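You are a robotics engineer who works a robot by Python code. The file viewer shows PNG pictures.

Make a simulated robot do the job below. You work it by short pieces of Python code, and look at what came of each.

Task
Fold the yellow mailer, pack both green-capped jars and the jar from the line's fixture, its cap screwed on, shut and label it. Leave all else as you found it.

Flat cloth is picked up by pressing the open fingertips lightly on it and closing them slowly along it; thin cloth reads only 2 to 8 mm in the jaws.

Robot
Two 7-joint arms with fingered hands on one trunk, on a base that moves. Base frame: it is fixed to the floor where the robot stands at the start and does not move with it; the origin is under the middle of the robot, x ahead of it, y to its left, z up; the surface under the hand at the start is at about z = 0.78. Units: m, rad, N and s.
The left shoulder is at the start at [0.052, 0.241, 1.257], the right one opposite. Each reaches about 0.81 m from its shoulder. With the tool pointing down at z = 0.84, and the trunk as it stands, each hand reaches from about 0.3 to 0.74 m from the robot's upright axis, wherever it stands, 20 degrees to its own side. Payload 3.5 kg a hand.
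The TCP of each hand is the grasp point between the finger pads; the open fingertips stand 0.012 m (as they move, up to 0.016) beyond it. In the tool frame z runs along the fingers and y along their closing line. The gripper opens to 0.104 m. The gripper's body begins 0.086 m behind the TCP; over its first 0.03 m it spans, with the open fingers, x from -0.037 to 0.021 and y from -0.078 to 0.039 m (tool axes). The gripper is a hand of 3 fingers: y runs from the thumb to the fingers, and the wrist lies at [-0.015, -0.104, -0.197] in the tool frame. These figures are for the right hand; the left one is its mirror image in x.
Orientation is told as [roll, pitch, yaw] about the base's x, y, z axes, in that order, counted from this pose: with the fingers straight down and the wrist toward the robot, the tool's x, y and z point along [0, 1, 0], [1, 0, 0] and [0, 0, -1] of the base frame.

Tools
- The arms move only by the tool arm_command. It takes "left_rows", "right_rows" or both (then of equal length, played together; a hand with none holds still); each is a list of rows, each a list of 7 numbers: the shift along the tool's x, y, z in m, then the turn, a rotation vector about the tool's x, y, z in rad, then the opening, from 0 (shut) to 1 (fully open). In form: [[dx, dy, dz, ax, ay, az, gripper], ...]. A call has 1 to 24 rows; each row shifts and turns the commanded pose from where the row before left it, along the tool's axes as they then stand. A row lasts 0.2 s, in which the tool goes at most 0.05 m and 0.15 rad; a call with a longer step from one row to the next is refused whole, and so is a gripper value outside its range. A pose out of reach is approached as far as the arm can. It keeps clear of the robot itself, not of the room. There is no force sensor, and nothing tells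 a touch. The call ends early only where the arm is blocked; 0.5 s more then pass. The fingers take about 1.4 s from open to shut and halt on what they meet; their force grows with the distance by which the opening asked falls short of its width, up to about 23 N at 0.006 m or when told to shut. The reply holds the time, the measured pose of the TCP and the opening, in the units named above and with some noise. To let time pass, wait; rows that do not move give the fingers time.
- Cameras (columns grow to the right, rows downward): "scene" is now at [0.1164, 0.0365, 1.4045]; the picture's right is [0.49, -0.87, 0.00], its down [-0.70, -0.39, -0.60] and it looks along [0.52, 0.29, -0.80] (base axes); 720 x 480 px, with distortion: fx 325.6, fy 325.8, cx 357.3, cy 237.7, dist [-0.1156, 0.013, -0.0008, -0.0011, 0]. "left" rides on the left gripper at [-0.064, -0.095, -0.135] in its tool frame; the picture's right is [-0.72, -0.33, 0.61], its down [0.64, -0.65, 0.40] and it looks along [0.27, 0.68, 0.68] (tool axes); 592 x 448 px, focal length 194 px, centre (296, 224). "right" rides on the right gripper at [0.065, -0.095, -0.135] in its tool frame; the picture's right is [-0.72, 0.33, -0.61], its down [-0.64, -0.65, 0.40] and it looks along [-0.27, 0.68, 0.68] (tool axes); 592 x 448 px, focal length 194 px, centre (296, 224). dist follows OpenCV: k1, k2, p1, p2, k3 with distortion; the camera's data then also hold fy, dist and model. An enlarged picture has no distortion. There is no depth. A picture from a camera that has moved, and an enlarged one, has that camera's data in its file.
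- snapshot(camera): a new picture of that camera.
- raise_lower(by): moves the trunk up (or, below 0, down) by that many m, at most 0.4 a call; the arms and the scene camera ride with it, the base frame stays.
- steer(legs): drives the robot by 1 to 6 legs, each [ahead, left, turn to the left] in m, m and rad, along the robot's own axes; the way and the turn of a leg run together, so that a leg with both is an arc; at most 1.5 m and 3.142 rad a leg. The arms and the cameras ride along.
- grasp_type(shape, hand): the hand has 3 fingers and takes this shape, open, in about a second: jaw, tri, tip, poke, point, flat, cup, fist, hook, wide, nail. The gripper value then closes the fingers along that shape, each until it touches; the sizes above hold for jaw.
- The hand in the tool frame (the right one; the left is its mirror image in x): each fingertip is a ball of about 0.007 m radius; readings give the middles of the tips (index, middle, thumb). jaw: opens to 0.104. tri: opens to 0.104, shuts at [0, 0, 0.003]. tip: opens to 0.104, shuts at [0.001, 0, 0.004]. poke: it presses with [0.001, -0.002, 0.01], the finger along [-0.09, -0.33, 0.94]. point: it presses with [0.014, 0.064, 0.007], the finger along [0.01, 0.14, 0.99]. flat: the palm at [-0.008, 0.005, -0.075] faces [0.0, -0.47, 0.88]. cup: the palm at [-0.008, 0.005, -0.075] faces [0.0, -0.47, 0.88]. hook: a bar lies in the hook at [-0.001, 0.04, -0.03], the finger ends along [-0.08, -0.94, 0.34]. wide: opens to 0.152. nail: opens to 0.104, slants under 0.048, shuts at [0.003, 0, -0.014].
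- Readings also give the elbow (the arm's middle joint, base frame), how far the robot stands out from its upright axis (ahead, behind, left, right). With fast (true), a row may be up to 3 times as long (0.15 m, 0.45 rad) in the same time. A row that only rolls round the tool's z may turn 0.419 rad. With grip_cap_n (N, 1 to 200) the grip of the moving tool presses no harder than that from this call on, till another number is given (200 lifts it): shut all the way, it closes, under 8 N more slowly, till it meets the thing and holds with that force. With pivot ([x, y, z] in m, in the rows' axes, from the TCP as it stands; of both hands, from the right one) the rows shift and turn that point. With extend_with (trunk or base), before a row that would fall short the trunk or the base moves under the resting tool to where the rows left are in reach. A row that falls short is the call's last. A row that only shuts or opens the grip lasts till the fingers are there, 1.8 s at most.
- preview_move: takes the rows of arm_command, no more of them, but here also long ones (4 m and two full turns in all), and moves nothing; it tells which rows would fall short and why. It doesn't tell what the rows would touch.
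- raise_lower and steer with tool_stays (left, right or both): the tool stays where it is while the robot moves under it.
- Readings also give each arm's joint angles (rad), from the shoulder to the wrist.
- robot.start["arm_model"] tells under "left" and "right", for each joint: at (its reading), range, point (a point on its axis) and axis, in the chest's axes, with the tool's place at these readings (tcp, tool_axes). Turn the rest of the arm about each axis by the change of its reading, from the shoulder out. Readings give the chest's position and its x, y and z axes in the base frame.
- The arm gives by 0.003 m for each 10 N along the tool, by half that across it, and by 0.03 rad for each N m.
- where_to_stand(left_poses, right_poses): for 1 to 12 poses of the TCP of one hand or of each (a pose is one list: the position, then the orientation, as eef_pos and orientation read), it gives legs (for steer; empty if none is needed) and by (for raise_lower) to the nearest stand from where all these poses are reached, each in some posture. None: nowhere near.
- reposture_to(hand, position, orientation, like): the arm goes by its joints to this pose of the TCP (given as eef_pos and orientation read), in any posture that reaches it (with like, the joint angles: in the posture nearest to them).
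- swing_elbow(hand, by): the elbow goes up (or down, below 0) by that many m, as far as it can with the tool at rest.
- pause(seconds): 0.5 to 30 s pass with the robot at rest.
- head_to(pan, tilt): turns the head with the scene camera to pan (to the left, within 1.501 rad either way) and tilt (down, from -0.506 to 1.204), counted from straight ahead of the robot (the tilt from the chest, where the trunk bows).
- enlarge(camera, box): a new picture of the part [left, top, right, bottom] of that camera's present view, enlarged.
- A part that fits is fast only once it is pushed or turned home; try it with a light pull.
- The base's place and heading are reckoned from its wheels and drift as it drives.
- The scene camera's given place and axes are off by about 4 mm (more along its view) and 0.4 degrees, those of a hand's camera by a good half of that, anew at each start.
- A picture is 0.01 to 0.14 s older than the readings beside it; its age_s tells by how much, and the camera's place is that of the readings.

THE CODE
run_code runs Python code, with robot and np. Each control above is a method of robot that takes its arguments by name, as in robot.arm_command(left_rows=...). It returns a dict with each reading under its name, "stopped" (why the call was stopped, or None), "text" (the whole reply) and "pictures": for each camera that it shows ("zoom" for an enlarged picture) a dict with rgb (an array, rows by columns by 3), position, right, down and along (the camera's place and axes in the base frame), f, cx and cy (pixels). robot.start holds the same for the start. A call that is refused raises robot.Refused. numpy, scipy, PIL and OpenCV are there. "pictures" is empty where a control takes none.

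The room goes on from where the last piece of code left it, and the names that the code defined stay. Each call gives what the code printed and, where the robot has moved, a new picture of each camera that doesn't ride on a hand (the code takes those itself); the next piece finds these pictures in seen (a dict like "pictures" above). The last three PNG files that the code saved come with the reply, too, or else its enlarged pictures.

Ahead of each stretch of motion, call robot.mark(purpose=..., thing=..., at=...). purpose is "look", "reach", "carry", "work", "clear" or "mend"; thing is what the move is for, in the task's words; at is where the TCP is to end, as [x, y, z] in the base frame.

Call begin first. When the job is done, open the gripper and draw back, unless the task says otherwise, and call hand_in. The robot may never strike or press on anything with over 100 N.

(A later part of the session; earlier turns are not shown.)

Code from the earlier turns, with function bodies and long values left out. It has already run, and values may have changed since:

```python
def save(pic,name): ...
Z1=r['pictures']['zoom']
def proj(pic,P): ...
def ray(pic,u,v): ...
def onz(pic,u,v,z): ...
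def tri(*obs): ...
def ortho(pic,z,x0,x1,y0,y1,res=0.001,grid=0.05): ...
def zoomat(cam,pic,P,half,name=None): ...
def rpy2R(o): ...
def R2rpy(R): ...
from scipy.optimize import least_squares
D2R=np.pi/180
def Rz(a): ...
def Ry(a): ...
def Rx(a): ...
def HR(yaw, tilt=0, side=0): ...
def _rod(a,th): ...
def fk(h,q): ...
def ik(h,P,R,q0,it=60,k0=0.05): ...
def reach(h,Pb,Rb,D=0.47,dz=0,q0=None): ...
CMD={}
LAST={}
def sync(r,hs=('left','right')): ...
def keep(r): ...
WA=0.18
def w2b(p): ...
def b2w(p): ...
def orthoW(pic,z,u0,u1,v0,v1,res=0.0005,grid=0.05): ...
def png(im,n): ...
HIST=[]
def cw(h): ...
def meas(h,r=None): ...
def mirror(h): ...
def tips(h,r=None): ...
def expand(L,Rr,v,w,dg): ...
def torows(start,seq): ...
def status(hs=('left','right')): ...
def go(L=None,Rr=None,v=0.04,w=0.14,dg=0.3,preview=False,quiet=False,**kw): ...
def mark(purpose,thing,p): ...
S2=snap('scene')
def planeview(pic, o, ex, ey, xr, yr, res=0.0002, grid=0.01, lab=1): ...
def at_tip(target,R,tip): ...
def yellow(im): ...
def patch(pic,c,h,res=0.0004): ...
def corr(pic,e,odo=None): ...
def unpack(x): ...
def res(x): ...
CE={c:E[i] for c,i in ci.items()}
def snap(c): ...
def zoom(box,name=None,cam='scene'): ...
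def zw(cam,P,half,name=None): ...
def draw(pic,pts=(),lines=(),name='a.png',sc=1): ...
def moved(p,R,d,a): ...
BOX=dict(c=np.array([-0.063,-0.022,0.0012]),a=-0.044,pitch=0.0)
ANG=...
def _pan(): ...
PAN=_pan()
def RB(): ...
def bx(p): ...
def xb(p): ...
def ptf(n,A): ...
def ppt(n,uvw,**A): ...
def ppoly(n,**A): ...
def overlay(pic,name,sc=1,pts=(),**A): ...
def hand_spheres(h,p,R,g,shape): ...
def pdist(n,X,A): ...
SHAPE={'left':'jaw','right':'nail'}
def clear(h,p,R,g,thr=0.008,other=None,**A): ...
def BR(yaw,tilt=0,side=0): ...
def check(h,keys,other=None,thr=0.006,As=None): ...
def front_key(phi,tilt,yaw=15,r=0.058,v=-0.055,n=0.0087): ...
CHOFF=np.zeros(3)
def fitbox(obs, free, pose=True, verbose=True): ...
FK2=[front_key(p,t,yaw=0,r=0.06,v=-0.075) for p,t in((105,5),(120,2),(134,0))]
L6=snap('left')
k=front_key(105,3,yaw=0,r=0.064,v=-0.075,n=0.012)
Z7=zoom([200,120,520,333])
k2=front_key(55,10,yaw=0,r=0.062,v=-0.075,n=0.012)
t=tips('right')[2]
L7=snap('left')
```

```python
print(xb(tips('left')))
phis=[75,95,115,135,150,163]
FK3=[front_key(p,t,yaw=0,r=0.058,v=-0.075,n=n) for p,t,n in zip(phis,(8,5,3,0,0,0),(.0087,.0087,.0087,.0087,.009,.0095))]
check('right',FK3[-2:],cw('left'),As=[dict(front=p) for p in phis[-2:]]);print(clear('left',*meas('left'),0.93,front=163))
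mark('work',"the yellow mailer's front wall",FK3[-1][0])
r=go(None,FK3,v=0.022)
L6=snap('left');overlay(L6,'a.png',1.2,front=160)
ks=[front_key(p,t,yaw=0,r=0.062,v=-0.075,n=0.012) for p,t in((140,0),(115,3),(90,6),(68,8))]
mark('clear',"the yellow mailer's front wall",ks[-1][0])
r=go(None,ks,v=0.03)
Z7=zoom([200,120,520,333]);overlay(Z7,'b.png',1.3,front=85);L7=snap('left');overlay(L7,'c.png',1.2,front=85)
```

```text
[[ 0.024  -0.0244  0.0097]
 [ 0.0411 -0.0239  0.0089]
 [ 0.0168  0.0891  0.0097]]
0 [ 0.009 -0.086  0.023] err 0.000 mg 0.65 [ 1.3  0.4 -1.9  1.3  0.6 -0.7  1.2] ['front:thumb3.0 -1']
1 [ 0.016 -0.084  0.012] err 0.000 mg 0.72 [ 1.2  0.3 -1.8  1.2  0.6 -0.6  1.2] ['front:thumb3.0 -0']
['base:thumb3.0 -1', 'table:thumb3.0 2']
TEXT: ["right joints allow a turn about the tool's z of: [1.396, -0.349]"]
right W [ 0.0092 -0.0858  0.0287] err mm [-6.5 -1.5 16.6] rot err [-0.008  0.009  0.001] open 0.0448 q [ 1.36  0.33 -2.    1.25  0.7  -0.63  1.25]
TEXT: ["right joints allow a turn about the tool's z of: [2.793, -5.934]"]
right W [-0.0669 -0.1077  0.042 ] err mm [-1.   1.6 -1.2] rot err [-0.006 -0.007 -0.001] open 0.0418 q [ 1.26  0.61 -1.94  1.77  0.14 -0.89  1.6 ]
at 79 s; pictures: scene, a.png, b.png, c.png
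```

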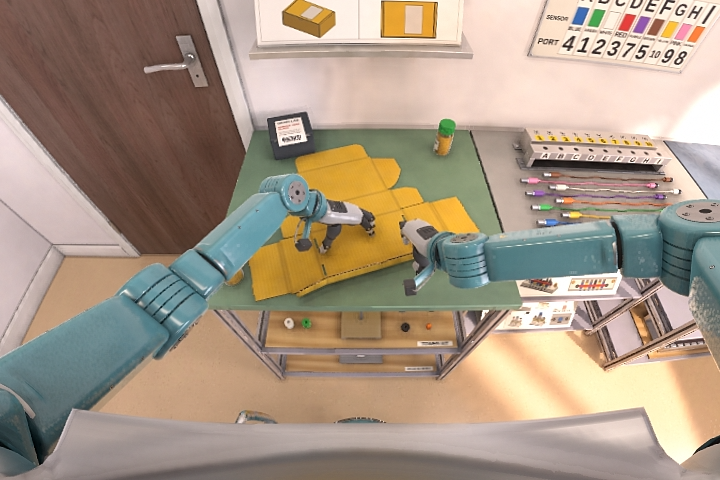

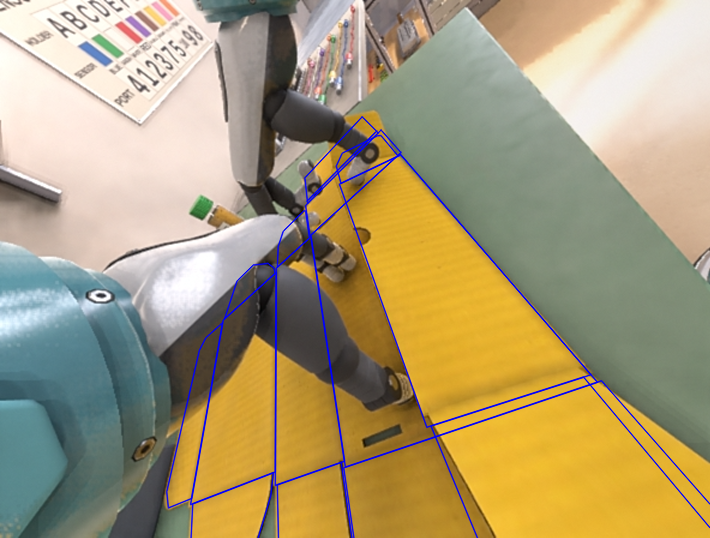

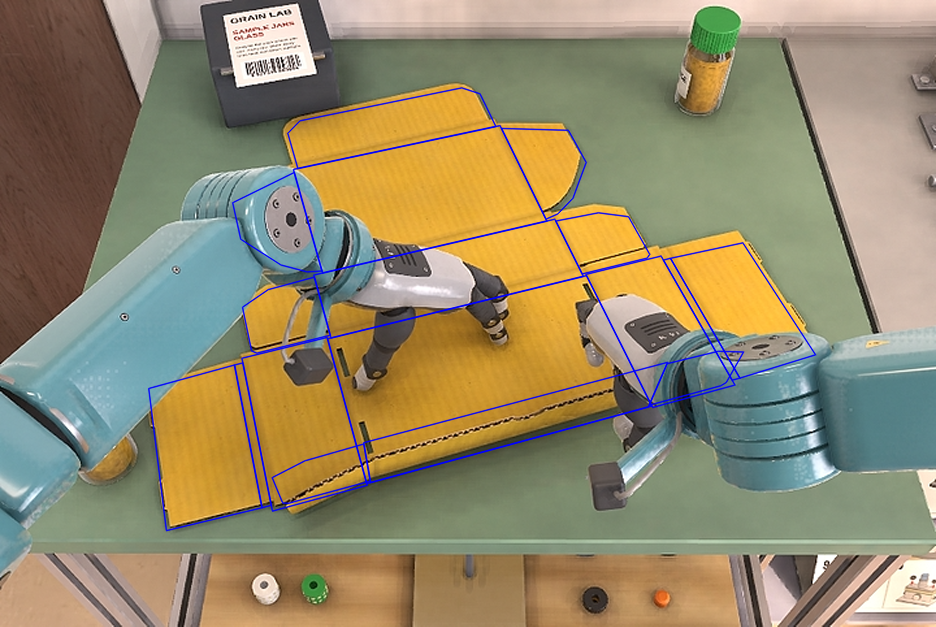

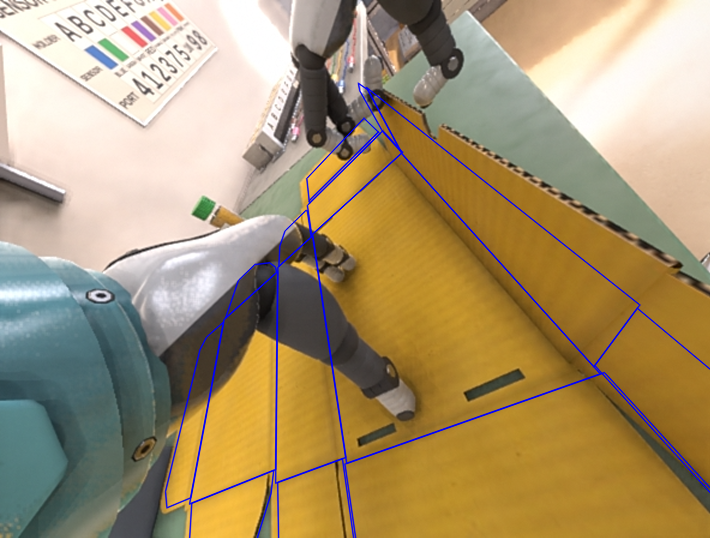

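```python
for hh in HIST[-2:]:
    print(hh['time_s'],meas('right',hh)[0],meas('left',hh)[0],hh['left_fingertips'],hh['right_fingertips'])
Z8=zoom([235,200,485,320],'a.png');R7=snap('right');save(R7,'b.png');ZL7=zoom([250,40,592,299],'c.png','left')
status()
```

```text
76.2 [ 0.0092 -0.0858  0.0287] [-0.0069  0.0254  0.0136] [[-0.0067, 0.0582, 0.0033], [0.012, 0.0592, 0.0042], [-0.0013, -0.0555, 0.0013]] [[0.001, 0.0276, -0.0136], [-0.0088, -0.0043, -0.0472], [0.0022, -0.0334, -0.0135]]
78.5 [-0.0669 -0.1077  0.042 ] [-0.0058  0.0263  0.0117] [[-0.0067, 0.0582, 0.0033], [0.01, 0.0582, 0.0041], [-0.0001, -0.0598, 0.0008]] [[0.001, 0.0276, -0.0136], [-0.0088, -0.0043, -0.0472], [0.0009, -0.0296, -0.015]]
left W [-0.0058  0.0263  0.0117] err mm [ 1.8 -3.3  4.7] rot err [-0.021 -0.021 -0.003] open 0.097 q [ 0.81  0.09 -0.74  0.9   1.   -0.94 -0.85]
right W [-0.0669 -0.1077  0.042 ] err mm [-1.   1.6 -1.2] rot err [-0.006 -0.007 -0.001] open 0.0418 q [ 1.26  0.61 -1.94  1.77  0.14 -0.89  1.6 ]
at 79 s; pictures: a.png, b.png, c.png
```

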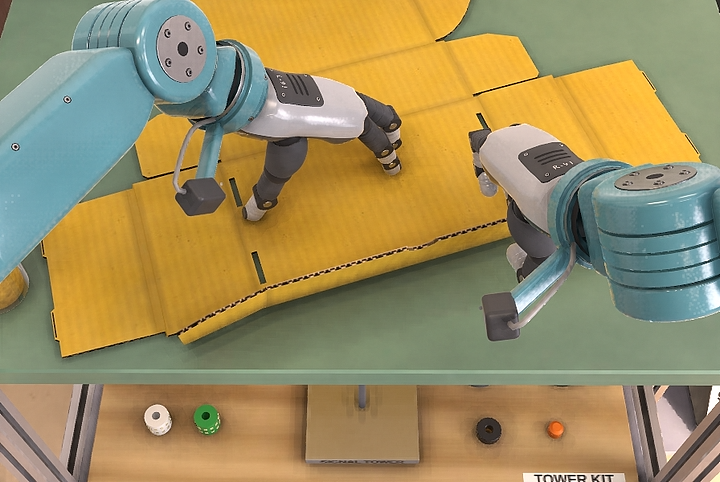

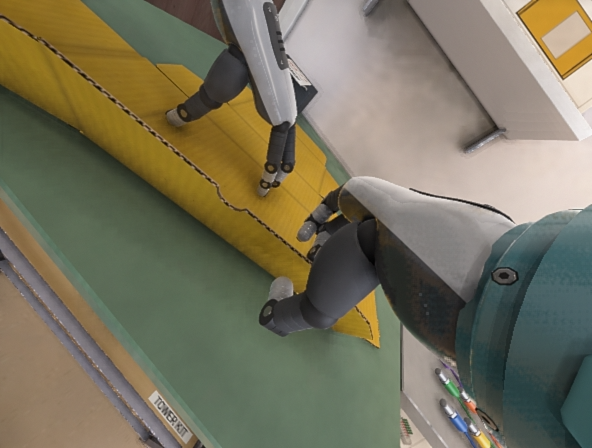

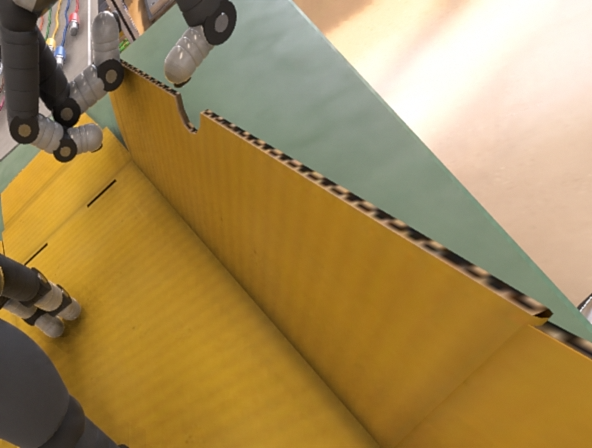

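```python
ANG['front']=75;ANG['earFL']=-15
fitbox([(Z8,62,357,'innerL',(-.0655,.269,.001)),(Z8,632,60,'innerR',(.0655,-.269,.001)),(Z8,258,267,'base',(-.0375,.1118,.001)),(Z8,235,192,'base',(.0375,.1118,.001)),(Z8,262,288,'front',(-.144,.115)),(ZL7,545,316,'front',(-.144,.115)),(ZL7,101,194,'base',(-.0375,-.1118,.001)),(Z8,179,335,'earFL',(-.127,.182)),(ZL7,205,114,'front',(-.144,.011))],['front','earFL'])
ANG['earFR']=ANG['earFL']
Z7=zoom([200,120,520,333]);overlay(Z7,'b.png',1.3);overlay(R7,'a.png',1.2)
for n in('tuck','dustL','innerL','innerR'):print(n,ppoly(n)[:,:2].round(3).tolist())
```

```text
c [-0.0076 -0.0144  0.0012] a 18.2 deg {'front': np.float64(71.6), 'earFL': np.float64(-10.6)} res mm [0.4 1.5 0.3 0.3 2.7 0.4 0.7 0.4 0.4]
tuck [[0.294, -0.023], [0.345, -0.006], [0.354, 0.013], [0.299, 0.178], [0.28, 0.188], [0.23, 0.172]]
dustL [[0.098, 0.133], [0.097, 0.147], [0.105, 0.171], [0.135, 0.213], [0.182, 0.228], [0.224, 0.175]]
innerL [[-0.134, 0.152], [-0.154, 0.221], [-0.03, 0.262], [-0.005, 0.195]]
innerR [[-0.01, -0.224], [0.014, -0.29], [0.139, -0.249], [0.119, -0.181]]
at 79 s; pictures: b.png, a.png
```

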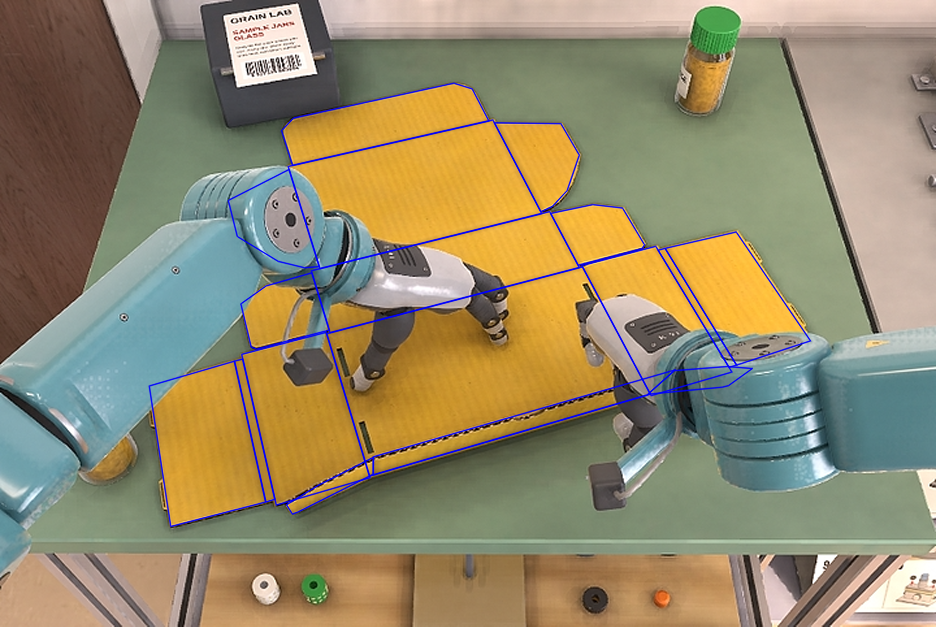

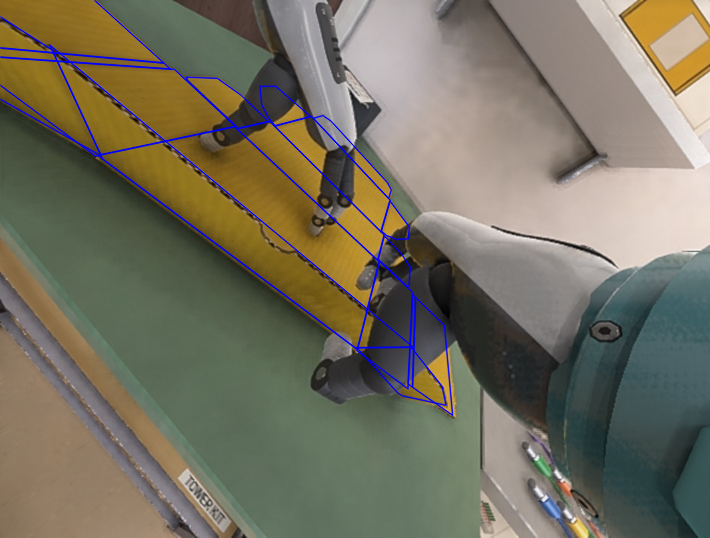

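```python
import copy
def pd_all(X,A,names=None):
    out={}
    for n in (names or PAN):
        R,t=ptf(n,{**ANG,**A});q=(X-t)@R;poly=np.array(PAN[n][3]);a=poly;b=np.roll(poly,-1,0);e=b-a
        w=q[:,None,:2]-a[None];s=np.clip((w*e).sum(-1)/(e*e).sum(-1),0,1);d=np.linalg.norm(w-s[...,None]*e,axis=-1).min(1)
        cr=e[None,:,0]*w[...,1]-e[None,:,1]*w[...,0];ins=(cr>=0).all(1)|(cr<=0).all(1)
        out[n]=np.hypot(np.where(ins,0,d),q[:,2])-0.0012
    return out
def minclear(h,p,R,g,A,skip=()):
    S,N=hand_spheres(h,np.array(p),R,g,SHAPE[h]);D=pd_all(S[:,:3],A);best=(1,'')
    D['table']=np.where(S[:,0]>-0.165-S[:,3],S[:,2],1)
    for n,d in D.items():
        d=d-S[:,3]
        for pn,pre in skip:
            if n in pn: d=np.where([x.startswith(pre) for x in N],1,d)
        i=d.argmin()
        if d[i]<best[0]:best=(d[i],n+':'+N[i])
    return best
BOX0=copy.deepcopy(BOX)
def setbox(c,a=0,pitch=0,edge=-0.165):
    BOX['a']=a;BOX['pitch']=-pitch*D2R;piv=np.array([edge,c[1],0]);c=np.array([c[0],c[1],0.0012])
    BOX['c']=piv+Ry(-pitch*D2R)@(c-piv)
THO=np.array([0.0001,-0.059,0.0016])
CT=(-0.13,-0.035)
def ikW(h,p,R,q=None,it=40):
    C=np.array(LAST['chest axes']).T;cp=np.array(LAST['chest position'])+CHOFF
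    return ik(h,C.T@(w2b(p)-cp),C.T@Rz(WA)@R,LAST[h+'_joint angles'] if q is None else q,it=it,k0=0.02)[:3]
for pitch in (15,22,28):
    setbox(CT,0,pitch);A=dict(back=-7,lid=-4);rs=[]
    tip=np.array([CT[0]+0.118,CT[1]-0.095,0.013])
    for yaw in(10,25,40):
        for tilt in(-10,0,10):
            for side in(55,65,72):
                R=HR(yaw,tilt,side);p=at_tip(tip,R,THO);d,n=minclear('right',p,R,1.0,A,skip=[(('table',),('thumb2.','thumb3'))]);rs.append((round(d*1000),n,yaw,tilt,side))
    rs.sort(reverse=True);print(pitch,rs[:4])
setbox(CT)
for phi in(30,45,60,75,90,110,135):
    A=dict(back=phi,lid=-3);rs=[]
    tip=ppt('back',[0.0715+0.06,-0.092,-0.0087],**A)
    for yaw in(10,25,40,55):
        for tilt in(-10,0,10):
            for side in(35,45,55,65,72):
                R=HR(yaw,tilt,side);p=at_tip(tip,R,THO);d,n=minclear('right',p,R,1.0,A,skip=[(('back','lid','earBR'),('thumb2.5','thumb2.8','thumb3'))]);rs.append((round(d*1000),n,yaw,tilt,side))
    rs.sort(reverse=True);print(phi,rs[:4])
    R=HR(*rs[0][2:]);print('   ',ikW('right',at_tip(tip,R,THO),R))
BOX.update(copy.deepcopy(BOX0))
```

```text
15 [(-11, 'earBR:thumb1.5', 25, 10, 55), (-11, 'dustR:thumb1.2', 25, 0, 55), (-12, 'earBR:thumb1.5', 10, 10, 55), (-12, 'earBR:thumb1.2', 10, 0, 55)]
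22 [(4, 'table:middle1.0', 10, 0, 72), (2, 'dustR:palm0.5', 25, 0, 72), (2, 'dustR:palm0.2', 25, 10, 72), (0, 'dustR:palm1.0', 40, 0, 72)]
28 [(11, 'dustR:palm0.5', 25, 10, 65), (9, 'table:middle1.0', 25, 0, 65), (9, 'table:middle1.0', 10, 0, 65), (9, 'dustR:palm0.8', 40, 10, 65)]
30 [(2, 'lid:thumb2.2', 55, -10, 72), (-3, 'dustR:palm1.5', 55, 0, 72), (-3, 'dustR:palm1.5', 40, -10, 72), (-3, 'dustR:palm0.8', 25, -10, 72)]
    (array([ 1.1921,  0.0498, -2.5647,  0.1532,  0.5119,  1.5521,  2.2505]), np.float64(0.15607131743345284), np.float64(0.0008812070781507586))
45 [(5, 'lid:thumb2.2', 55, 0, 72), (4, 'lid:thumb2.2', 55, -10, 65), (4, 'lid:thumb2.2', 40, -10, 72), (3, 'lid:thumb2.2', 55, 0, 65)]
    (array([ 1.1644,  0.0769, -2.5285,  0.1273,  0.5757,  1.5328,  2.2529]), np.float64(0.132550337212952), np.float64(0.03711412413250903))
60 [(8, 'dustR:cam2.0', 55, -10, 72), (6, 'back:thumb2.2', 55, 10, 72), (5, 'back:thumb2.2', 55, 10, 65), (5, 'back:thumb2.2', 40, 0, 72)]
    (array([ 1.2742,  0.0979, -2.5656,  0.3349,  0.5202,  1.5431,  2.225 ]), np.float64(0.1390823099640978), np.float64(0.0))
75 [(12, 'back:thumb2.2', 55, -10, 72), (11, 'back:thumb2.2', 55, 0, 72), (11, 'back:thumb2.2', 55, -10, 65), (10, 'back:thumb2.2', 55, 0, 65)]
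    (array([ 1.2721,  0.1017, -2.5656,  0.3349,  0.5098,  1.5591,  2.2234]), np.float64(0.12537053323437905), np.float64(0.0))
90 [(14, 'dustR:thumb2.8', 55, -10, 72), (13, 'dustR:thumb2.8', 55, -10, 65), (12, 'back:thumb2.2', 55, 0, 72), (12, 'back:thumb2.2', 55, 0, 65)]
    (array([ 1.2632,  0.1052, -2.5649,  0.3349,  0.496 ,  1.5712,  2.2187]), np.float64(0.1122198223763908), np.float64(0.0007455971729326549))
110 [(14, 'dustR:thumb3.0', 55, -10, 72), (14, 'dustR:thumb3.0', 55, -10, 65), (14, 'dustR:thumb3.0', 55, -10, 55), (14, 'dustR:thumb2.8', 55, -10, 45)]
    (array([ 1.2558,  0.1165, -2.5521,  0.3679,  0.4722,  1.5638,  2.1996]), np.float64(0.09837429708973684), np.float64(0.013539644896484848))
135 [(14, 'dustR:thumb3.0', 55, 0, 55), (14, 'dustR:thumb3.0', 55, 0, 45), (14, 'dustR:thumb3.0', 55, 0, 35), (14, 'dustR:thumb3.0', 55, -10, 65)]
    (array([ 1.219 ,  0.1494, -2.3666,  0.3349,  0.2871,  1.3345,  2.0832]), np.float64(0.030154774067066698), np.float64(0.19905341842477453))
at 79 s; pictures: none, as the robot has not moved
```

```python
CHOFF=np.array([0,0,-0.10])
qR=np.array([1.0,0.7,-1.5,1.0,-0.5,1.0,1.5])
SK=[(('back','lid','earBR','dustR'),('thumb2.2','thumb2.5','thumb2.8','thumb3'))]
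def search(h,tip,tipv,g,A,skip,yaws,tilts,sides,q0,top=3,mg=0.15):
    rs=[]
    for yaw in yaws:
        for tilt in tilts:
            for side in sides:
                R=BR(yaw,tilt,side);p=at_tip(tip,R,tipv);d,n=minclear(h,p,R,g,A,skip=skip);rs.append((round(d*1000),n,yaw,tilt,side))
    rs.sort(reverse=True);k=0
    for r_ in rs:
        R=BR(*r_[2:]);q,e,m=ikW(h,at_tip(tip,R,tipv),R,q0)
        if e<0.002 and m>mg and q[3]>0.55:
            print('   ',r_,np.round(q,1),round(m,2));k+=1
            if k>=top:break
for pitch in (22,28):
    setbox(CT,0,pitch);print('pitch',pitch)
    search('right',np.array([CT[0]+0.118,CT[1]-0.095,0.016]),THO,1.0,dict(back=-7,lid=-4),[(('table',),('thumb2.','thumb3'))],(0,10,20),(-10,0,10),(58,65,72),qR)
    R=BR(0,12);p=ppt('front',[-0.0715-0.052,0.06,0]);print('  left',p,ikW('left',p,R))
setbox(CT)
for phi in(40,60,75,90,110,135):
    A=dict(back=phi,lid=-3);print(phi)
    search('right',ppt('back',[0.0715+0.06,-0.092,-0.0087],**A),THO,1.0,A,SK,(10,20,30,40),(-10,0,10),(40,50,60,70),qR)
BOX.update(copy.deepcopy(BOX0))
```

```text
pitch 22
    (-4, 'dustR:palm0.0', 0, 0, 65) [ 1.1  0.6 -1.6  1.   0.1  0.4  2.3] 0.67
    (-5, 'dustR:palm0.2', 0, -10, 65) [ 1.1  0.5 -1.6  0.7 -0.1  0.7  2.5] 0.47
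    (-8, 'dustR:palm0.0', 10, 10, 65) [ 1.   0.6 -1.5  1.   0.1  0.5  2.2] 0.75
  left [-0.233  0.025  0.027] (array([-0.1298,  0.0106, -0.8974,  2.2717, -0.7596, -1.4565,  0.6538]), np.float64(8.03268474771162e-17), np.float64(0.24153532319730608))
pitch 28
    (12, 'table:middle1.0', 10, 0, 65) [ 1.1  0.5 -1.6  0.7 -0.1  0.7  2.4] 0.55
    (9, 'dustR:palm0.2', 20, 10, 65) [ 1.1  0.5 -1.5  0.7 -0.1  0.8  2.4] 0.63
    (5, 'table:index3.0', 0, -10, 65) [ 1.1  0.5 -1.6  0.7 -0.1  0.7  2.5] 0.47
  left [-0.2355  0.025   0.0198] (array([-0.1475,  0.0184, -0.8947,  2.2582, -0.7669, -1.4291,  0.6697]), np.float64(3.3823104213491674e-16), np.float64(0.255056842350478))
40
    (-6, 'dustR:thumb1.0', 10, 0, 70) [ 1.1  0.4 -1.5  0.6 -0.   0.8  2.5] 0.53
    (-7, 'dustR:thumb1.0', 20, 10, 70) [ 1.1  0.4 -1.5  0.6 -0.   0.9  2.4] 0.55
    (-9, 'earBR:thumb1.8', 10, 10, 70) [ 1.   0.6 -1.5  0.9  0.1  0.5  2.3] 0.72
60
    (-1, 'back:thumb2.0', 20, 0, 60) [ 1.3  0.5 -1.7  0.8 -0.2  0.8  2.5] 0.47
    (-1, 'back:thumb2.0', 10, -10, 60) [ 1.3  0.5 -1.7  0.7 -0.2  0.8  2.6] 0.37
    (-2, 'back:thumb2.0', 30, 10, 60) [ 1.2  0.5 -1.6  0.7 -0.2  0.8  2.4] 0.57
75
    (5, 'dustR:thumb2.0', 30, 0, 60) [ 1.3  0.4 -1.6  0.6 -0.3  1.1  2.5] 0.48
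    (5, 'back:thumb2.0', 40, 10, 60) [ 1.2  0.4 -1.6  0.6 -0.3  1.1  2.4] 0.52
    (4, 'lid:thumb2.0', 30, -10, 40) [ 1.5  0.4 -1.9  0.8 -0.5  0.9  2.7] 0.31
90
    (7, 'dustR:cam2.0', 30, -10, 50) [ 1.4  0.4 -1.8  0.7 -0.4  1.   2.6] 0.37
    (6, 'dustR:cam2.0', 40, 10, 60) [ 1.2  0.5 -1.6  0.8 -0.2  1.   2.4] 0.56
    (6, 'back:thumb2.0', 30, 10, 70) [ 1.2  0.6 -1.6  0.9 -0.1  0.9  2.4] 0.56
110
    (17, 'back:thumb2.0', 40, -10, 50) [ 1.4  0.4 -1.8  0.7 -0.5  1.2  2.6] 0.44
    (17, 'back:thumb2.0', 40, -10, 40) [ 1.5  0.4 -1.9  0.9 -0.5  0.9  2.6] 0.36
    (15, 'lid:thumb2.0', 30, -10, 40) [ 1.5  0.5 -2.   1.1 -0.5  0.7  2.7] 0.27
135
    (20, 'back:thumb2.0', 40, -10, 40) [ 1.5  0.5 -1.9  1.1 -0.5  0.8  2.7] 0.35
    (19, 'back:thumb2.0', 40, -10, 50) [ 1.4  0.5 -1.8  0.9 -0.5  1.   2.6] 0.43
    (19, 'back:thumb2.0', 30, -10, 40) [ 1.6  0.6 -2.1  1.2 -0.4  0.6  2.7] 0.28
at 79 s; pictures: none, as the robot has not moved
```

```python
CHOFF=np.zeros(3)
X,e=tri((corr(Z1,CE['scene']),684,371),(corr(S2,CE['scene']),517,276),(Z7,884/1.3,354/1.3));print('neighbour corner',b2w(X),e)
pl=cw('left')[0];pr=cw('right')[0]
Rp=BR(0,16);pp=ppt('front',[-0.0715-0.054,-0.07,0])-Rp@[0,0,0.003]
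mark('reach',"the yellow mailer's front wall",pp)
r=go([(pl+[0,0.003,0.02],),(pl+[-0.03,0.05,0.07],HR(-72,5))],[(pr+[-0.008,0,0.018],),(pp-Rp[:,2]*0.04,Rp)],v=[0.015,0.03])
r=keep(robot.grasp_type(shape='jaw',hand='right'));SHAPE['right']='jaw';CMD['right'][2]=1.0
r=go(None,[(pp,Rp,0.35)],v=0.015,dg=0.22)
Z7=zoom([200,120,520,333]);overlay(Z7,'b.png',1.3);print(xb(tips('right')))
```

```text
neighbour corner [ 0.0041 -0.3526 -0.0035] [0.0003, 0.0013, 0.0012]
TEXT: ["left joints allow a turn about the tool's z of: [1.047, -1.92]", "right joints allow a turn about the tool's z of: [2.094, -5.76]"]
left W [-0.0384  0.0782  0.0773] err mm [-0.8 -1.3  0.3] rot err [-0.001 -0.002  0.001] open 0.1011 q [ 0.72  0.33 -0.67  1.34  1.12 -1.14 -0.82]
right W [-0.0806 -0.1109  0.0929] err mm [ 0.4  1.5 -0.9] rot err [-0.002 -0.004 -0.001] open 0.0412 q [ 1.26  0.73 -1.91  2.   -0.04 -0.99  1.65]
TEXT: ["right joints allow a turn about the tool's z of: [2.443, -5.76]"]
right W [-0.0691 -0.11    0.054 ] err mm [ 1.5 -1.1 -1.3] rot err [-0.003 -0.005 -0.005] open 0.0433 q [ 1.19  0.67 -1.92  1.85 -0.11 -0.92  1.7 ]
[[-0.0611 -0.0656  0.0565]
 [-0.0602 -0.0824  0.0567]
 [-0.1153 -0.071   0.0424]]
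at 84 s; pictures: scene, b.png
```

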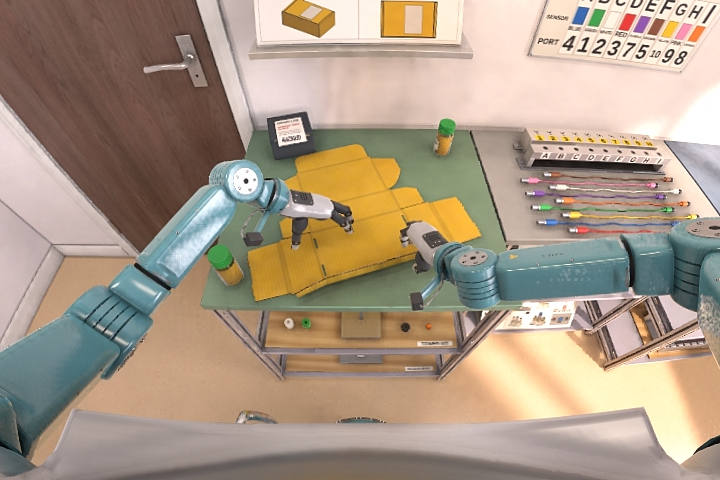

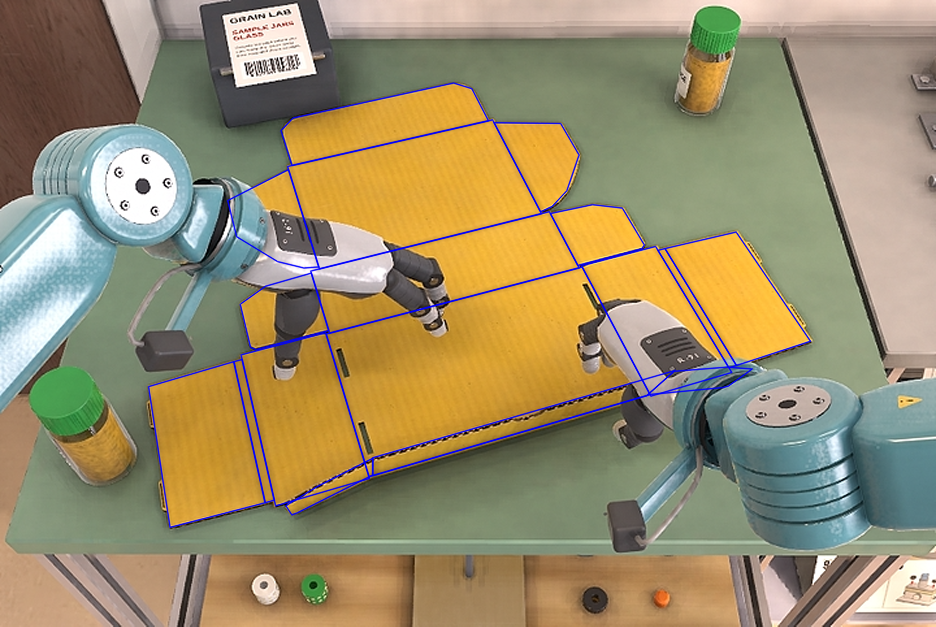

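```python
BOX0=copy.deepcopy(BOX)
p_rel=xb(cw('right')[0]);Rk=[];Lk=[]
path=[(-0.03,-0.028,15),(-0.075,-0.036,8),(-0.132,-0.035,-1.5)]
lrel=[([-0.008,0.07,0.07],-76,3),([-0.025,0.04,0.055],-82,6),([-0.05,0.02,0.045],-88,10)]
def jar_gap():
    P=np.vstack([ppt('innerL',[[u,v,0] for u in np.linspace(-.066,.066,20) for v in(.272,)])]);return np.linalg.norm(P[:,:2]-[-0.098,0.279],axis=1).min()-0.0215
for (u,v,a),(lp,ly,lt) in zip(path,lrel):
    BOX['c'][:2]=[u,v];BOX['a']=a*D2R;Rk.append((bx(p_rel),BR(0,16),0));Lk.append((bx(lp),BR(ly,lt),1.0));print('jar gap',jar_gap(),clear('left',*Lk[-1],other=Rk[-1]))
BOX.update(copy.deepcopy(BOX0))
mark('work',"the yellow mailer's front wall",Rk[-1][0])
r=go(None,[(None,None,0)],dg=1)
print(r['right_opening'],r['right_fingertips'])
```

```text
jar gap 0.020772147335751993 []
jar gap 0.021757866392449143 []
jar gap 0.021307082892809866 ['hands:index1.0-index1.0 17']
TEXT: ["right joints allow a turn about the tool's z of: [2.443, -5.76]"]
right W [-0.0693 -0.1102  0.0539] err mm [ 1.3 -1.3 -1.4] rot err [-0.003 -0.005 -0.005] open 0.0 q [ 1.19  0.67 -1.92  1.85 -0.11 -0.92  1.7 ]
0.0 [[0.0057, 0.004, 0.0039], [-0.0112, 0.005, 0.004], [0.0005, -0.0098, 0.0026]]
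at 85 s; pictures: scene
```

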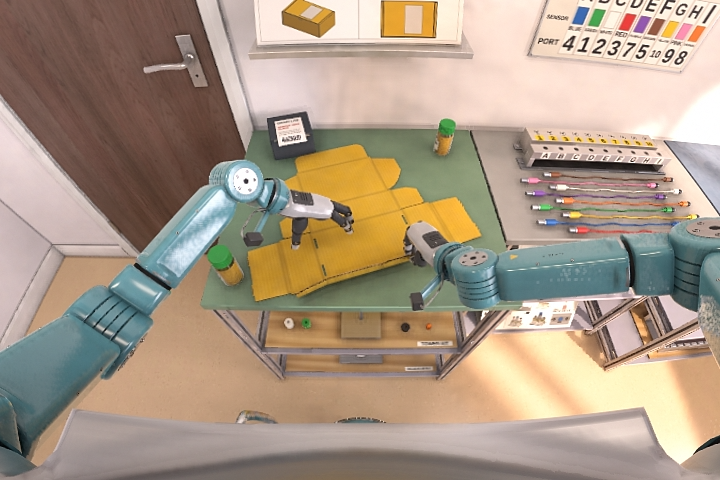

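```python
Lk[-1]=(Lk[-1][0]+[0,0.02,0],)+Lk[-1][1:]
r=go(Lk,Rk,v=0.018,w=0.06)
BOX['c'][:2]=[-0.132,-0.035];BOX['a']=0
Z9=zoom([215,150,535,363]);overlay(Z9,'b.png',1.3)
```

```text
TEXT: ["left joints allow a turn about the tool's z of: [2.793, -1.396]", "right joints allow a turn about the tool's z of: [1.222, -1.745]"]
left W [-0.1826  0.0066  0.0447] err mm [-1.1  0.3 -1.5] rot err [-0.004 -0.003 -0.005] open 0.1011 q [ 0.48  0.38 -0.82  1.68  1.15 -1.09 -0.89]
right W [-0.223  -0.1008  0.0547] err mm [ 0.2  1.8 -0.6] rot err [ 0.003 -0.01  -0.003] open 0.0 q [ 0.87  0.57 -1.94  2.19 -0.34 -1.72  1.87]
at 89 s; pictures: scene, b.png
```

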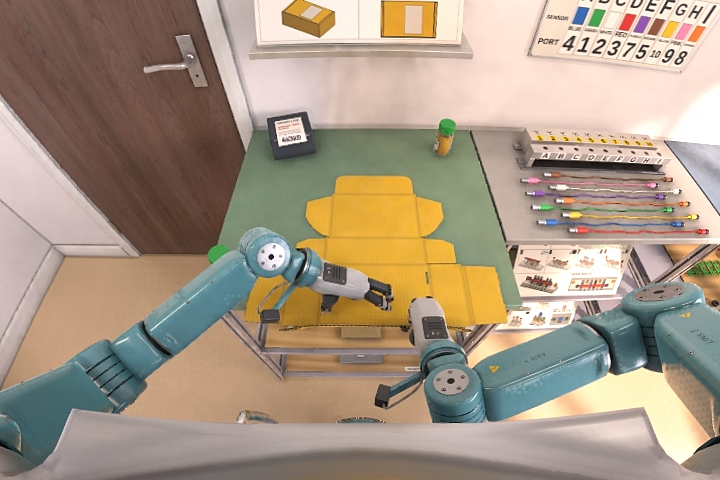

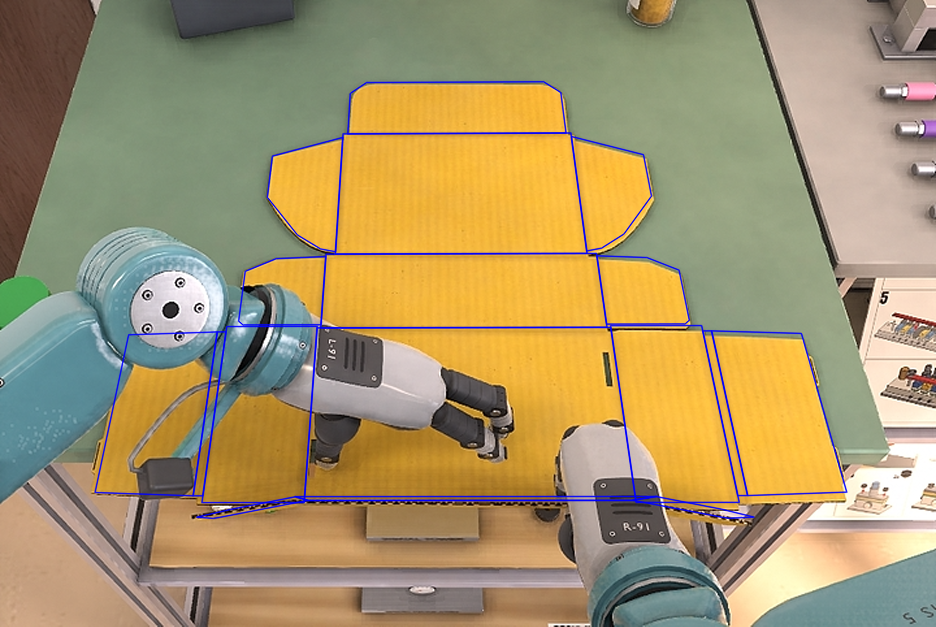

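```python
BOX['c'][:2]=[-0.1345,-0.036];BOX['a']=-0.6*D2R
pr,Rr_,_=cw('right')
Rk=[(None,None,0.3),(pr-Rr_[:,2]*0.04,None,0.5),([-0.19,-0.17,0.13],HR(2,10,18),0.8),([-0.11,-0.235,0.12],HR(6,4,42),1.0)]
check('right',[(k[0],k[1] if k[1] is not None else Rr_,k[2]) for k in Rk[1:]],other=cw('left'))
mark('reach',"the yellow mailer's back wall",Rk[-1][0])
r=go(None,Rk,v=0.035,dg=0.3)
r=keep(robot.raise_lower(by=-0.10,tool_stays='both'));status();print(r['chest position'],r['chest axes'],r['stands out'])
```

```text
0 [-0.234 -0.102  0.094] err 0.000 mg 0.17 [ 0.8  0.6 -1.8  2.3 -0.4 -1.8  1.7] []
1 [-0.19 -0.17  0.13] err 0.000 mg 0.07 [ 0.9  1.2 -1.7  2.4 -0.1 -1.1  1.8] []
2 [-0.11  -0.235  0.12 ] err 0.000 mg 0.66 [ 1.2  1.2 -1.9  1.9  0.3  0.   1.8] []
TEXT: ["right hand out of reach, approached as far as the arm can: row 3 (row 3: the arm would meet the robot's body; short by 0.008 m and 0.0 rad)", "right joints allow a turn about the tool's z of: [0.0, -1.745]"]
right W [-0.2301 -0.1027  0.0843] err mm [-120.1  132.3  -35.7] rot err [-0.72  -0.233 -0.206] open 0.0497 q [ 0.88  0.58 -1.91  2.3  -0.33 -1.8   1.82]
left W [-0.1822  0.0063  0.0449] err mm [-0.8  0.  -1.3] rot err [-0.004 -0.002 -0.004] open 0.1011 q [ 0.48  0.38 -0.82  1.68  1.15 -1.09 -0.89]
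right W [-0.2301 -0.1026  0.0841] err mm [-120.1  132.4  -35.9] rot err [-0.72  -0.233 -0.206] open 0.0505 q [ 0.88  0.58 -1.91  2.3  -0.33 -1.8   1.82]
[0.0022, 0.1963, 1.2576] [[0.98, 0.1778, -0.0891], [-0.1785, 0.9839, 0.0], [0.0876, 0.0159, 0.996]] [0.435, 0.24, 0.407, 0.451]
at 91 s; pictures: scene
```

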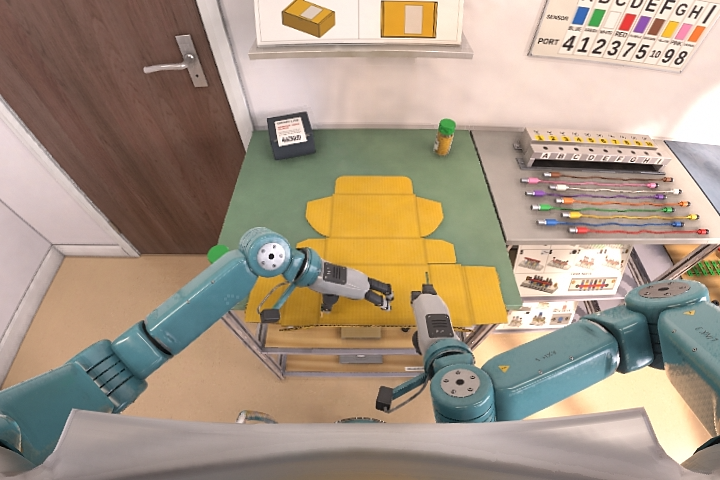

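```python
class Short(Exception): pass
def go(L=None,Rr=None,v=0.04,w=0.14,dg=0.3,preview=False,quiet=False,pre=True,**kw):
    out=expand(L,Rr,v,w,dg);n=len(next(iter(out.values())))
    if preview or pre:
        a={h+'_rows':torows(cw(h),out[h][::-1][::int(np.ceil(n/24))][::-1]) for h in out}
        t=robot.preview_move(**a)['text']
        if preview: print(n,'rows;',t.split('\n')[0] if 'every row' in t else t);return out
        if 'every row is in reach' not in t: print(t);raise Short('preview')
    nc=int(np.ceil(n/24));sz=int(np.ceil(n/nc))
    for i in range(0,n,sz):
        a={h+'_rows':torows(cw(h),out[h][i:i+sz]) for h in out}
        r=keep(robot.arm_command(**a,**kw));HIST.append({k:x for k,x in r.items() if k!='pictures'})
        for h in out:
            p,R,g=out[h][i:i+sz][-1];CMD[h]=[w2b(p),Rz(WA)@R,g]
        extra=[l for l in r['text'].split('\n') if not any(l.startswith(s) for s in('time_s','left_','right_','trunk travel','robot x','stands out','chest','head pan')) and 'joints allow' not in l]
        if extra: print('TEXT:',extra)
        if r['stopped'] or any('out of reach' in l for l in extra):
            print('STOPPED',r['stopped']);status();sync(r,list(out));raise Short('stopped')
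    if not quiet: status(list(out))
    return r
print(LAST['text'].split('head pan')[-1],LAST['stopped'])
sync(LAST,['right']);CMD['right'][2]=0.45
Rk=[([-0.212,-0.135,0.098],HR(6,6,8),0.55),([-0.17,-0.19,0.112],HR(6,3,24),0.8),([-0.11,-0.235,0.12],HR(6,4,42),1.0)]
check('right',Rk,other=cw('left'))
o=go(None,Rk,preview=True)
```

```text
, tilt: [0.0, 0.951] None
0 [-0.212 -0.135  0.098] err 0.000 mg 0.11 [ 1.   0.9 -1.8  2.4 -0.  -1.3  1.7] []
1 [-0.17  -0.19   0.112] err 0.000 mg 0.27 [ 1.1  1.2 -1.7  2.2  0.2 -0.6  1.7] []
2 [-0.11  -0.235  0.12 ] err 0.000 mg 0.66 [ 1.2  1.2 -1.9  1.9  0.5  0.   1.7] []
8 rows; every row is in reach
at 91 s; pictures: scene
```

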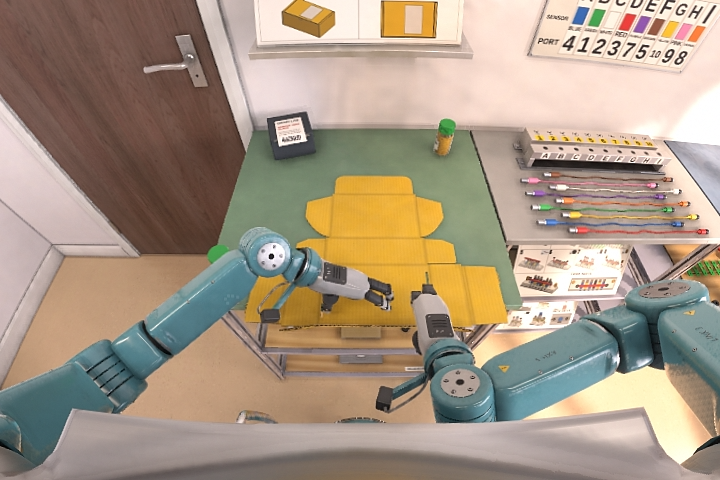

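```python
mark('reach',"the yellow mailer's back wall",Rk[-1][0])
r=go(None,Rk,v=0.035,dg=0.3)
r=keep(robot.raise_lower(by=-0.10,tool_stays='both'));status();print(r['chest position'],r['chest axes'],r['stands out'],r['text'].split('head pan')[-1])
```

```text
right W [-0.1096 -0.2354  0.1183] err mm [ 0.4 -0.4 -1.7] rot err [-0.    -0.003  0.003] open 0.0984 q [ 1.2   1.24 -1.82  1.85  0.34  0.02  1.77]
left W [-0.1832  0.0052  0.0463] err mm [-1.8 -1.1  0.1] rot err [-0.004 -0.003 -0.003] open 0.1011 q [ 0.57  0.43 -0.79  1.94  1.12 -1.22 -0.66]
right W [-0.1096 -0.2357  0.1183] err mm [ 0.4 -0.7 -1.7] rot err [-0.006  0.001 -0.001] open 0.0984 q [ 2.03  1.33 -2.51  2.08  0.23 -0.04  2.02]
[0.022, 0.1996, 1.1877] [[0.9738, 0.1767, -0.1429], [-0.1785, 0.9839, 0.0], [0.1406, 0.0255, 0.9897]] [0.521, 0.24, 0.419, 0.601] , tilt: [0.0, 0.951]
at 95 s; pictures: scene
```

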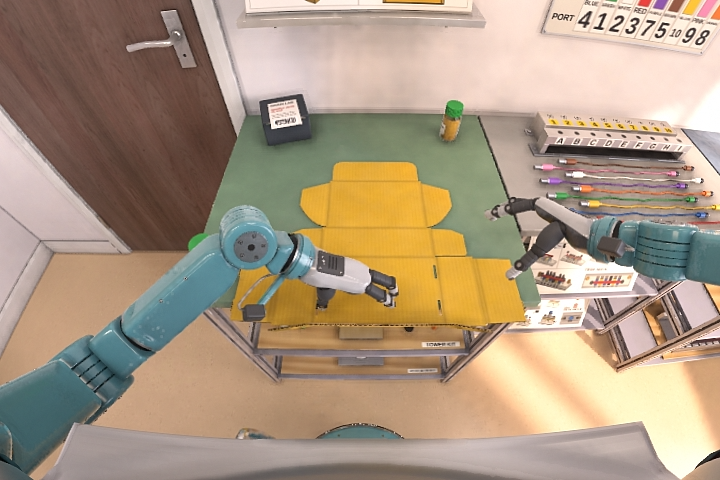

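```python
THL=np.array([0.0,-0.0583,0.0015])
CT=(-0.1345,-0.036);A0=-0.6*D2R
Rl=HR(-88,11)
t0=bx([-0.061,0.08,0])
Lk=[(at_tip([t0[0],t0[1],0.018],Rl,THL),Rl,1.0),(at_tip([t0[0]-0.0015,t0[1],-0.003],Rl,THL),Rl,1.0)]
setbox(CT,A0,25);print(clear('left',*Lk[1],back=-7,lid=-4),clear('right',*cw('right'),back=-7,lid=-4));setbox(CT,A0,0)
mark('work',"the yellow mailer's base",Lk[1][0])
r=go(Lk,None,v=[0.012,0.0035]);print(tips('left'))
setbox(CT,A0,22)
Z9=zoom([200,120,560,360]);overlay(Z9,'b.png',1.3,back=-7,lid=-4);R8=snap('right');overlay(R8,'a.png',1.5,back=-7,lid=-4)
```

```text
['base:thumb3.0 -0', 'front:thumb3.0 4'] []
left W [-0.195  -0.0133  0.0098] err mm [-0.9 -1.   0.2] rot err [ 0.003 -0.005 -0.003] open 0.0947 q [ 0.5   0.39 -0.84  1.89  1.03 -1.13 -0.68]
[[-0.1999 -0.0713  0.0175]
 [-0.1827 -0.0728  0.0171]
 [-0.1964  0.0453 -0.0026]]
at 100 s; pictures: scene, b.png, a.png
```

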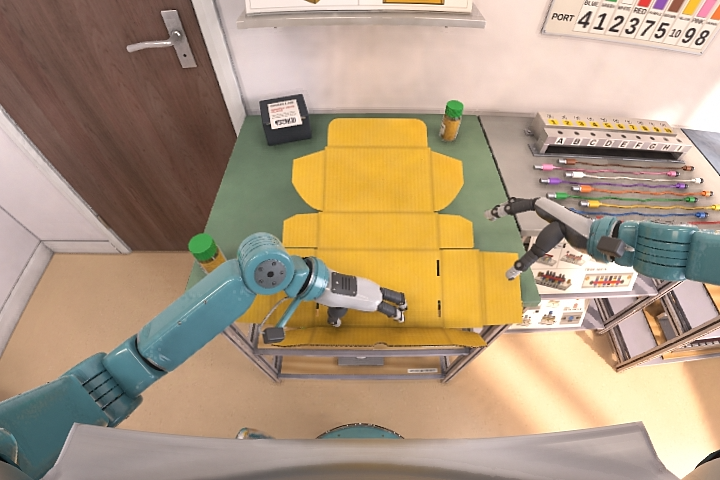

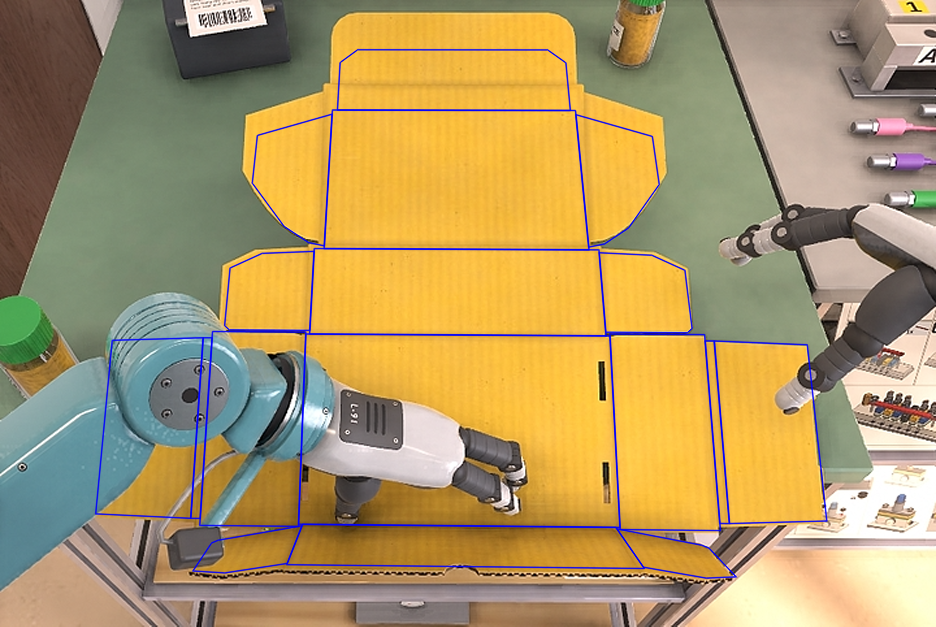

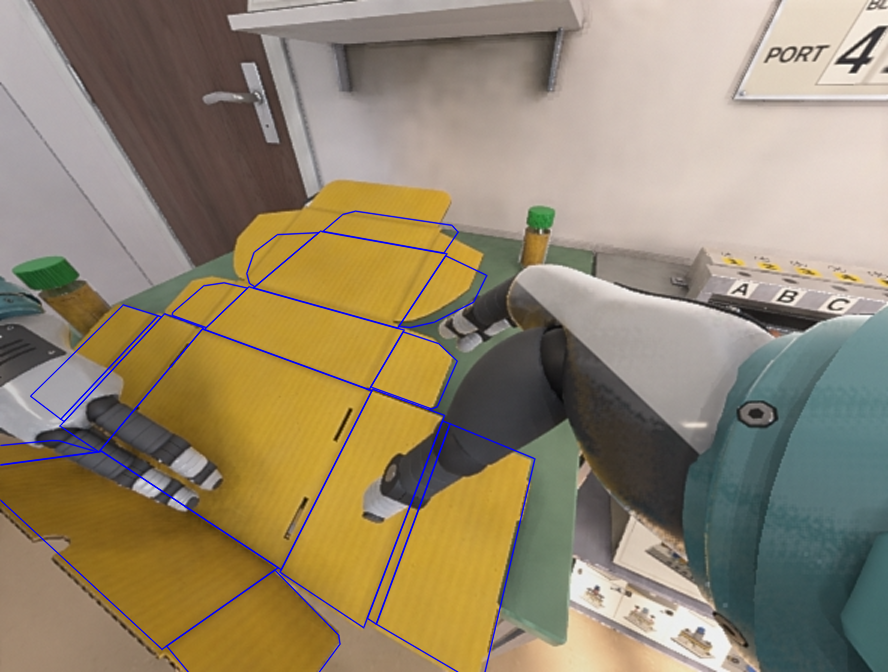

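```python
def f(x):
    setbox((x[0],x[1]),x[2],x[3]/D2R,-0.166);ANG['back']=x[4]/D2R;o=[]
    for pic,u,v,n,q in[(Z9,246/1.3,115/1.3,'dustL',(.256,.171)),(Z9,662/1.3,116/1.3,'dustR',(.256,-.171)),(Z9,602/1.3,381/1.3,'base',(.0375,-.1118)),(Z9,606/1.3,483/1.3,'base',(-.0375,-.1118)),(R8,343/1.5,424/1.5,'base',(.0375,-.1118)),(R8,296/1.5,518/1.5,'base',(-.0375,-.1118))]:
        oo,d=ray(pic,u,v);e=w2b(ppt(n,[*q,0.001]))-oo;o+=list((e-d*(e@d))*1000)
    return np.array(o)
s=least_squares(f,[-0.1345,-0.036,0,0.4,0],x_scale=0.01);print(s.x,s.x[2:]/D2R,np.round(s.fun,1));f(s.x)
CT=tuple(s.x[:2]);A0=s.x[2];PITCH=s.x[3]/D2R
def rk(tip,yaw,tilt,side,g=1.0): R=HR(yaw,tilt,side);return (at_tip(tip,R,THO),R,g)
tu=CT[0]+0.12
Rk=[rk([-0.07,-0.262,0.105],7,3,52),rk([tu,-0.255,0.06],8,2,62),rk([tu,-0.19,0.03],10,2,66),rk([tu,CT[1]-0.088,0.024],10,2,68)]
out=expand(None,Rk,0.025,0.14,0.3)['right']
for k in out:
    d,n=minclear('right',*k,{});q,e,m=ikW('right',k[0],k[1]);print(np.round(k[0],3),round(d*1000),n,round(e,3),round(m,2))
o=go(None,Rk,preview=True)
```

```text
[-0.1366 -0.0335 -0.0103  0.4181 -0.0244] [-0.59   23.9582 -1.3968] [-0.2  0.1 -0.1 -0.  -0.3  0.  -0.4 -0.1 -0.2  0.2 -0.2  0.1 -0.1  0.   0.   0.5  0.4  0.2]
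[-0.09  -0.24   0.118] 45 earBR:middle3.0 0.0 0.14
[-0.07  -0.244  0.115] 46 earBR:middle3.0 0.0 0.25
[-0.051 -0.249  0.113] 49 dustR:index3.0 0.0 0.36
[-0.031 -0.254  0.11 ] 39 dustR:index3.0 0.0 0.43
[-0.011 -0.259  0.108] 36 dustR:index3.0 0.0 0.48
[ 0.007 -0.256  0.092] 29 dustR:index3.0 0.0 0.57
[ 0.024 -0.253  0.077] 34 dustR:index3.0 0.0 0.63
[ 0.042 -0.25   0.062] 30 earBR:thumb3.0 0.0 0.69
[ 0.042 -0.228  0.052] 14 earBR:thumb3.0 0.0 0.72
[ 0.042 -0.205  0.041] 12 earBR:thumb2.5 0.0 0.74
[ 0.042 -0.183  0.031] 12 table:middle3.0 0.0 0.71
[ 0.042 -0.16   0.029] 10 table:middle3.0 0.0 0.75
[ 0.042 -0.137  0.027] 7 table:middle3.0 0.0 0.77
[ 0.042 -0.115  0.025] 5 table:middle3.0 0.0 0.78
9 rows; every row is in reach
at 103 s; pictures: scene
```

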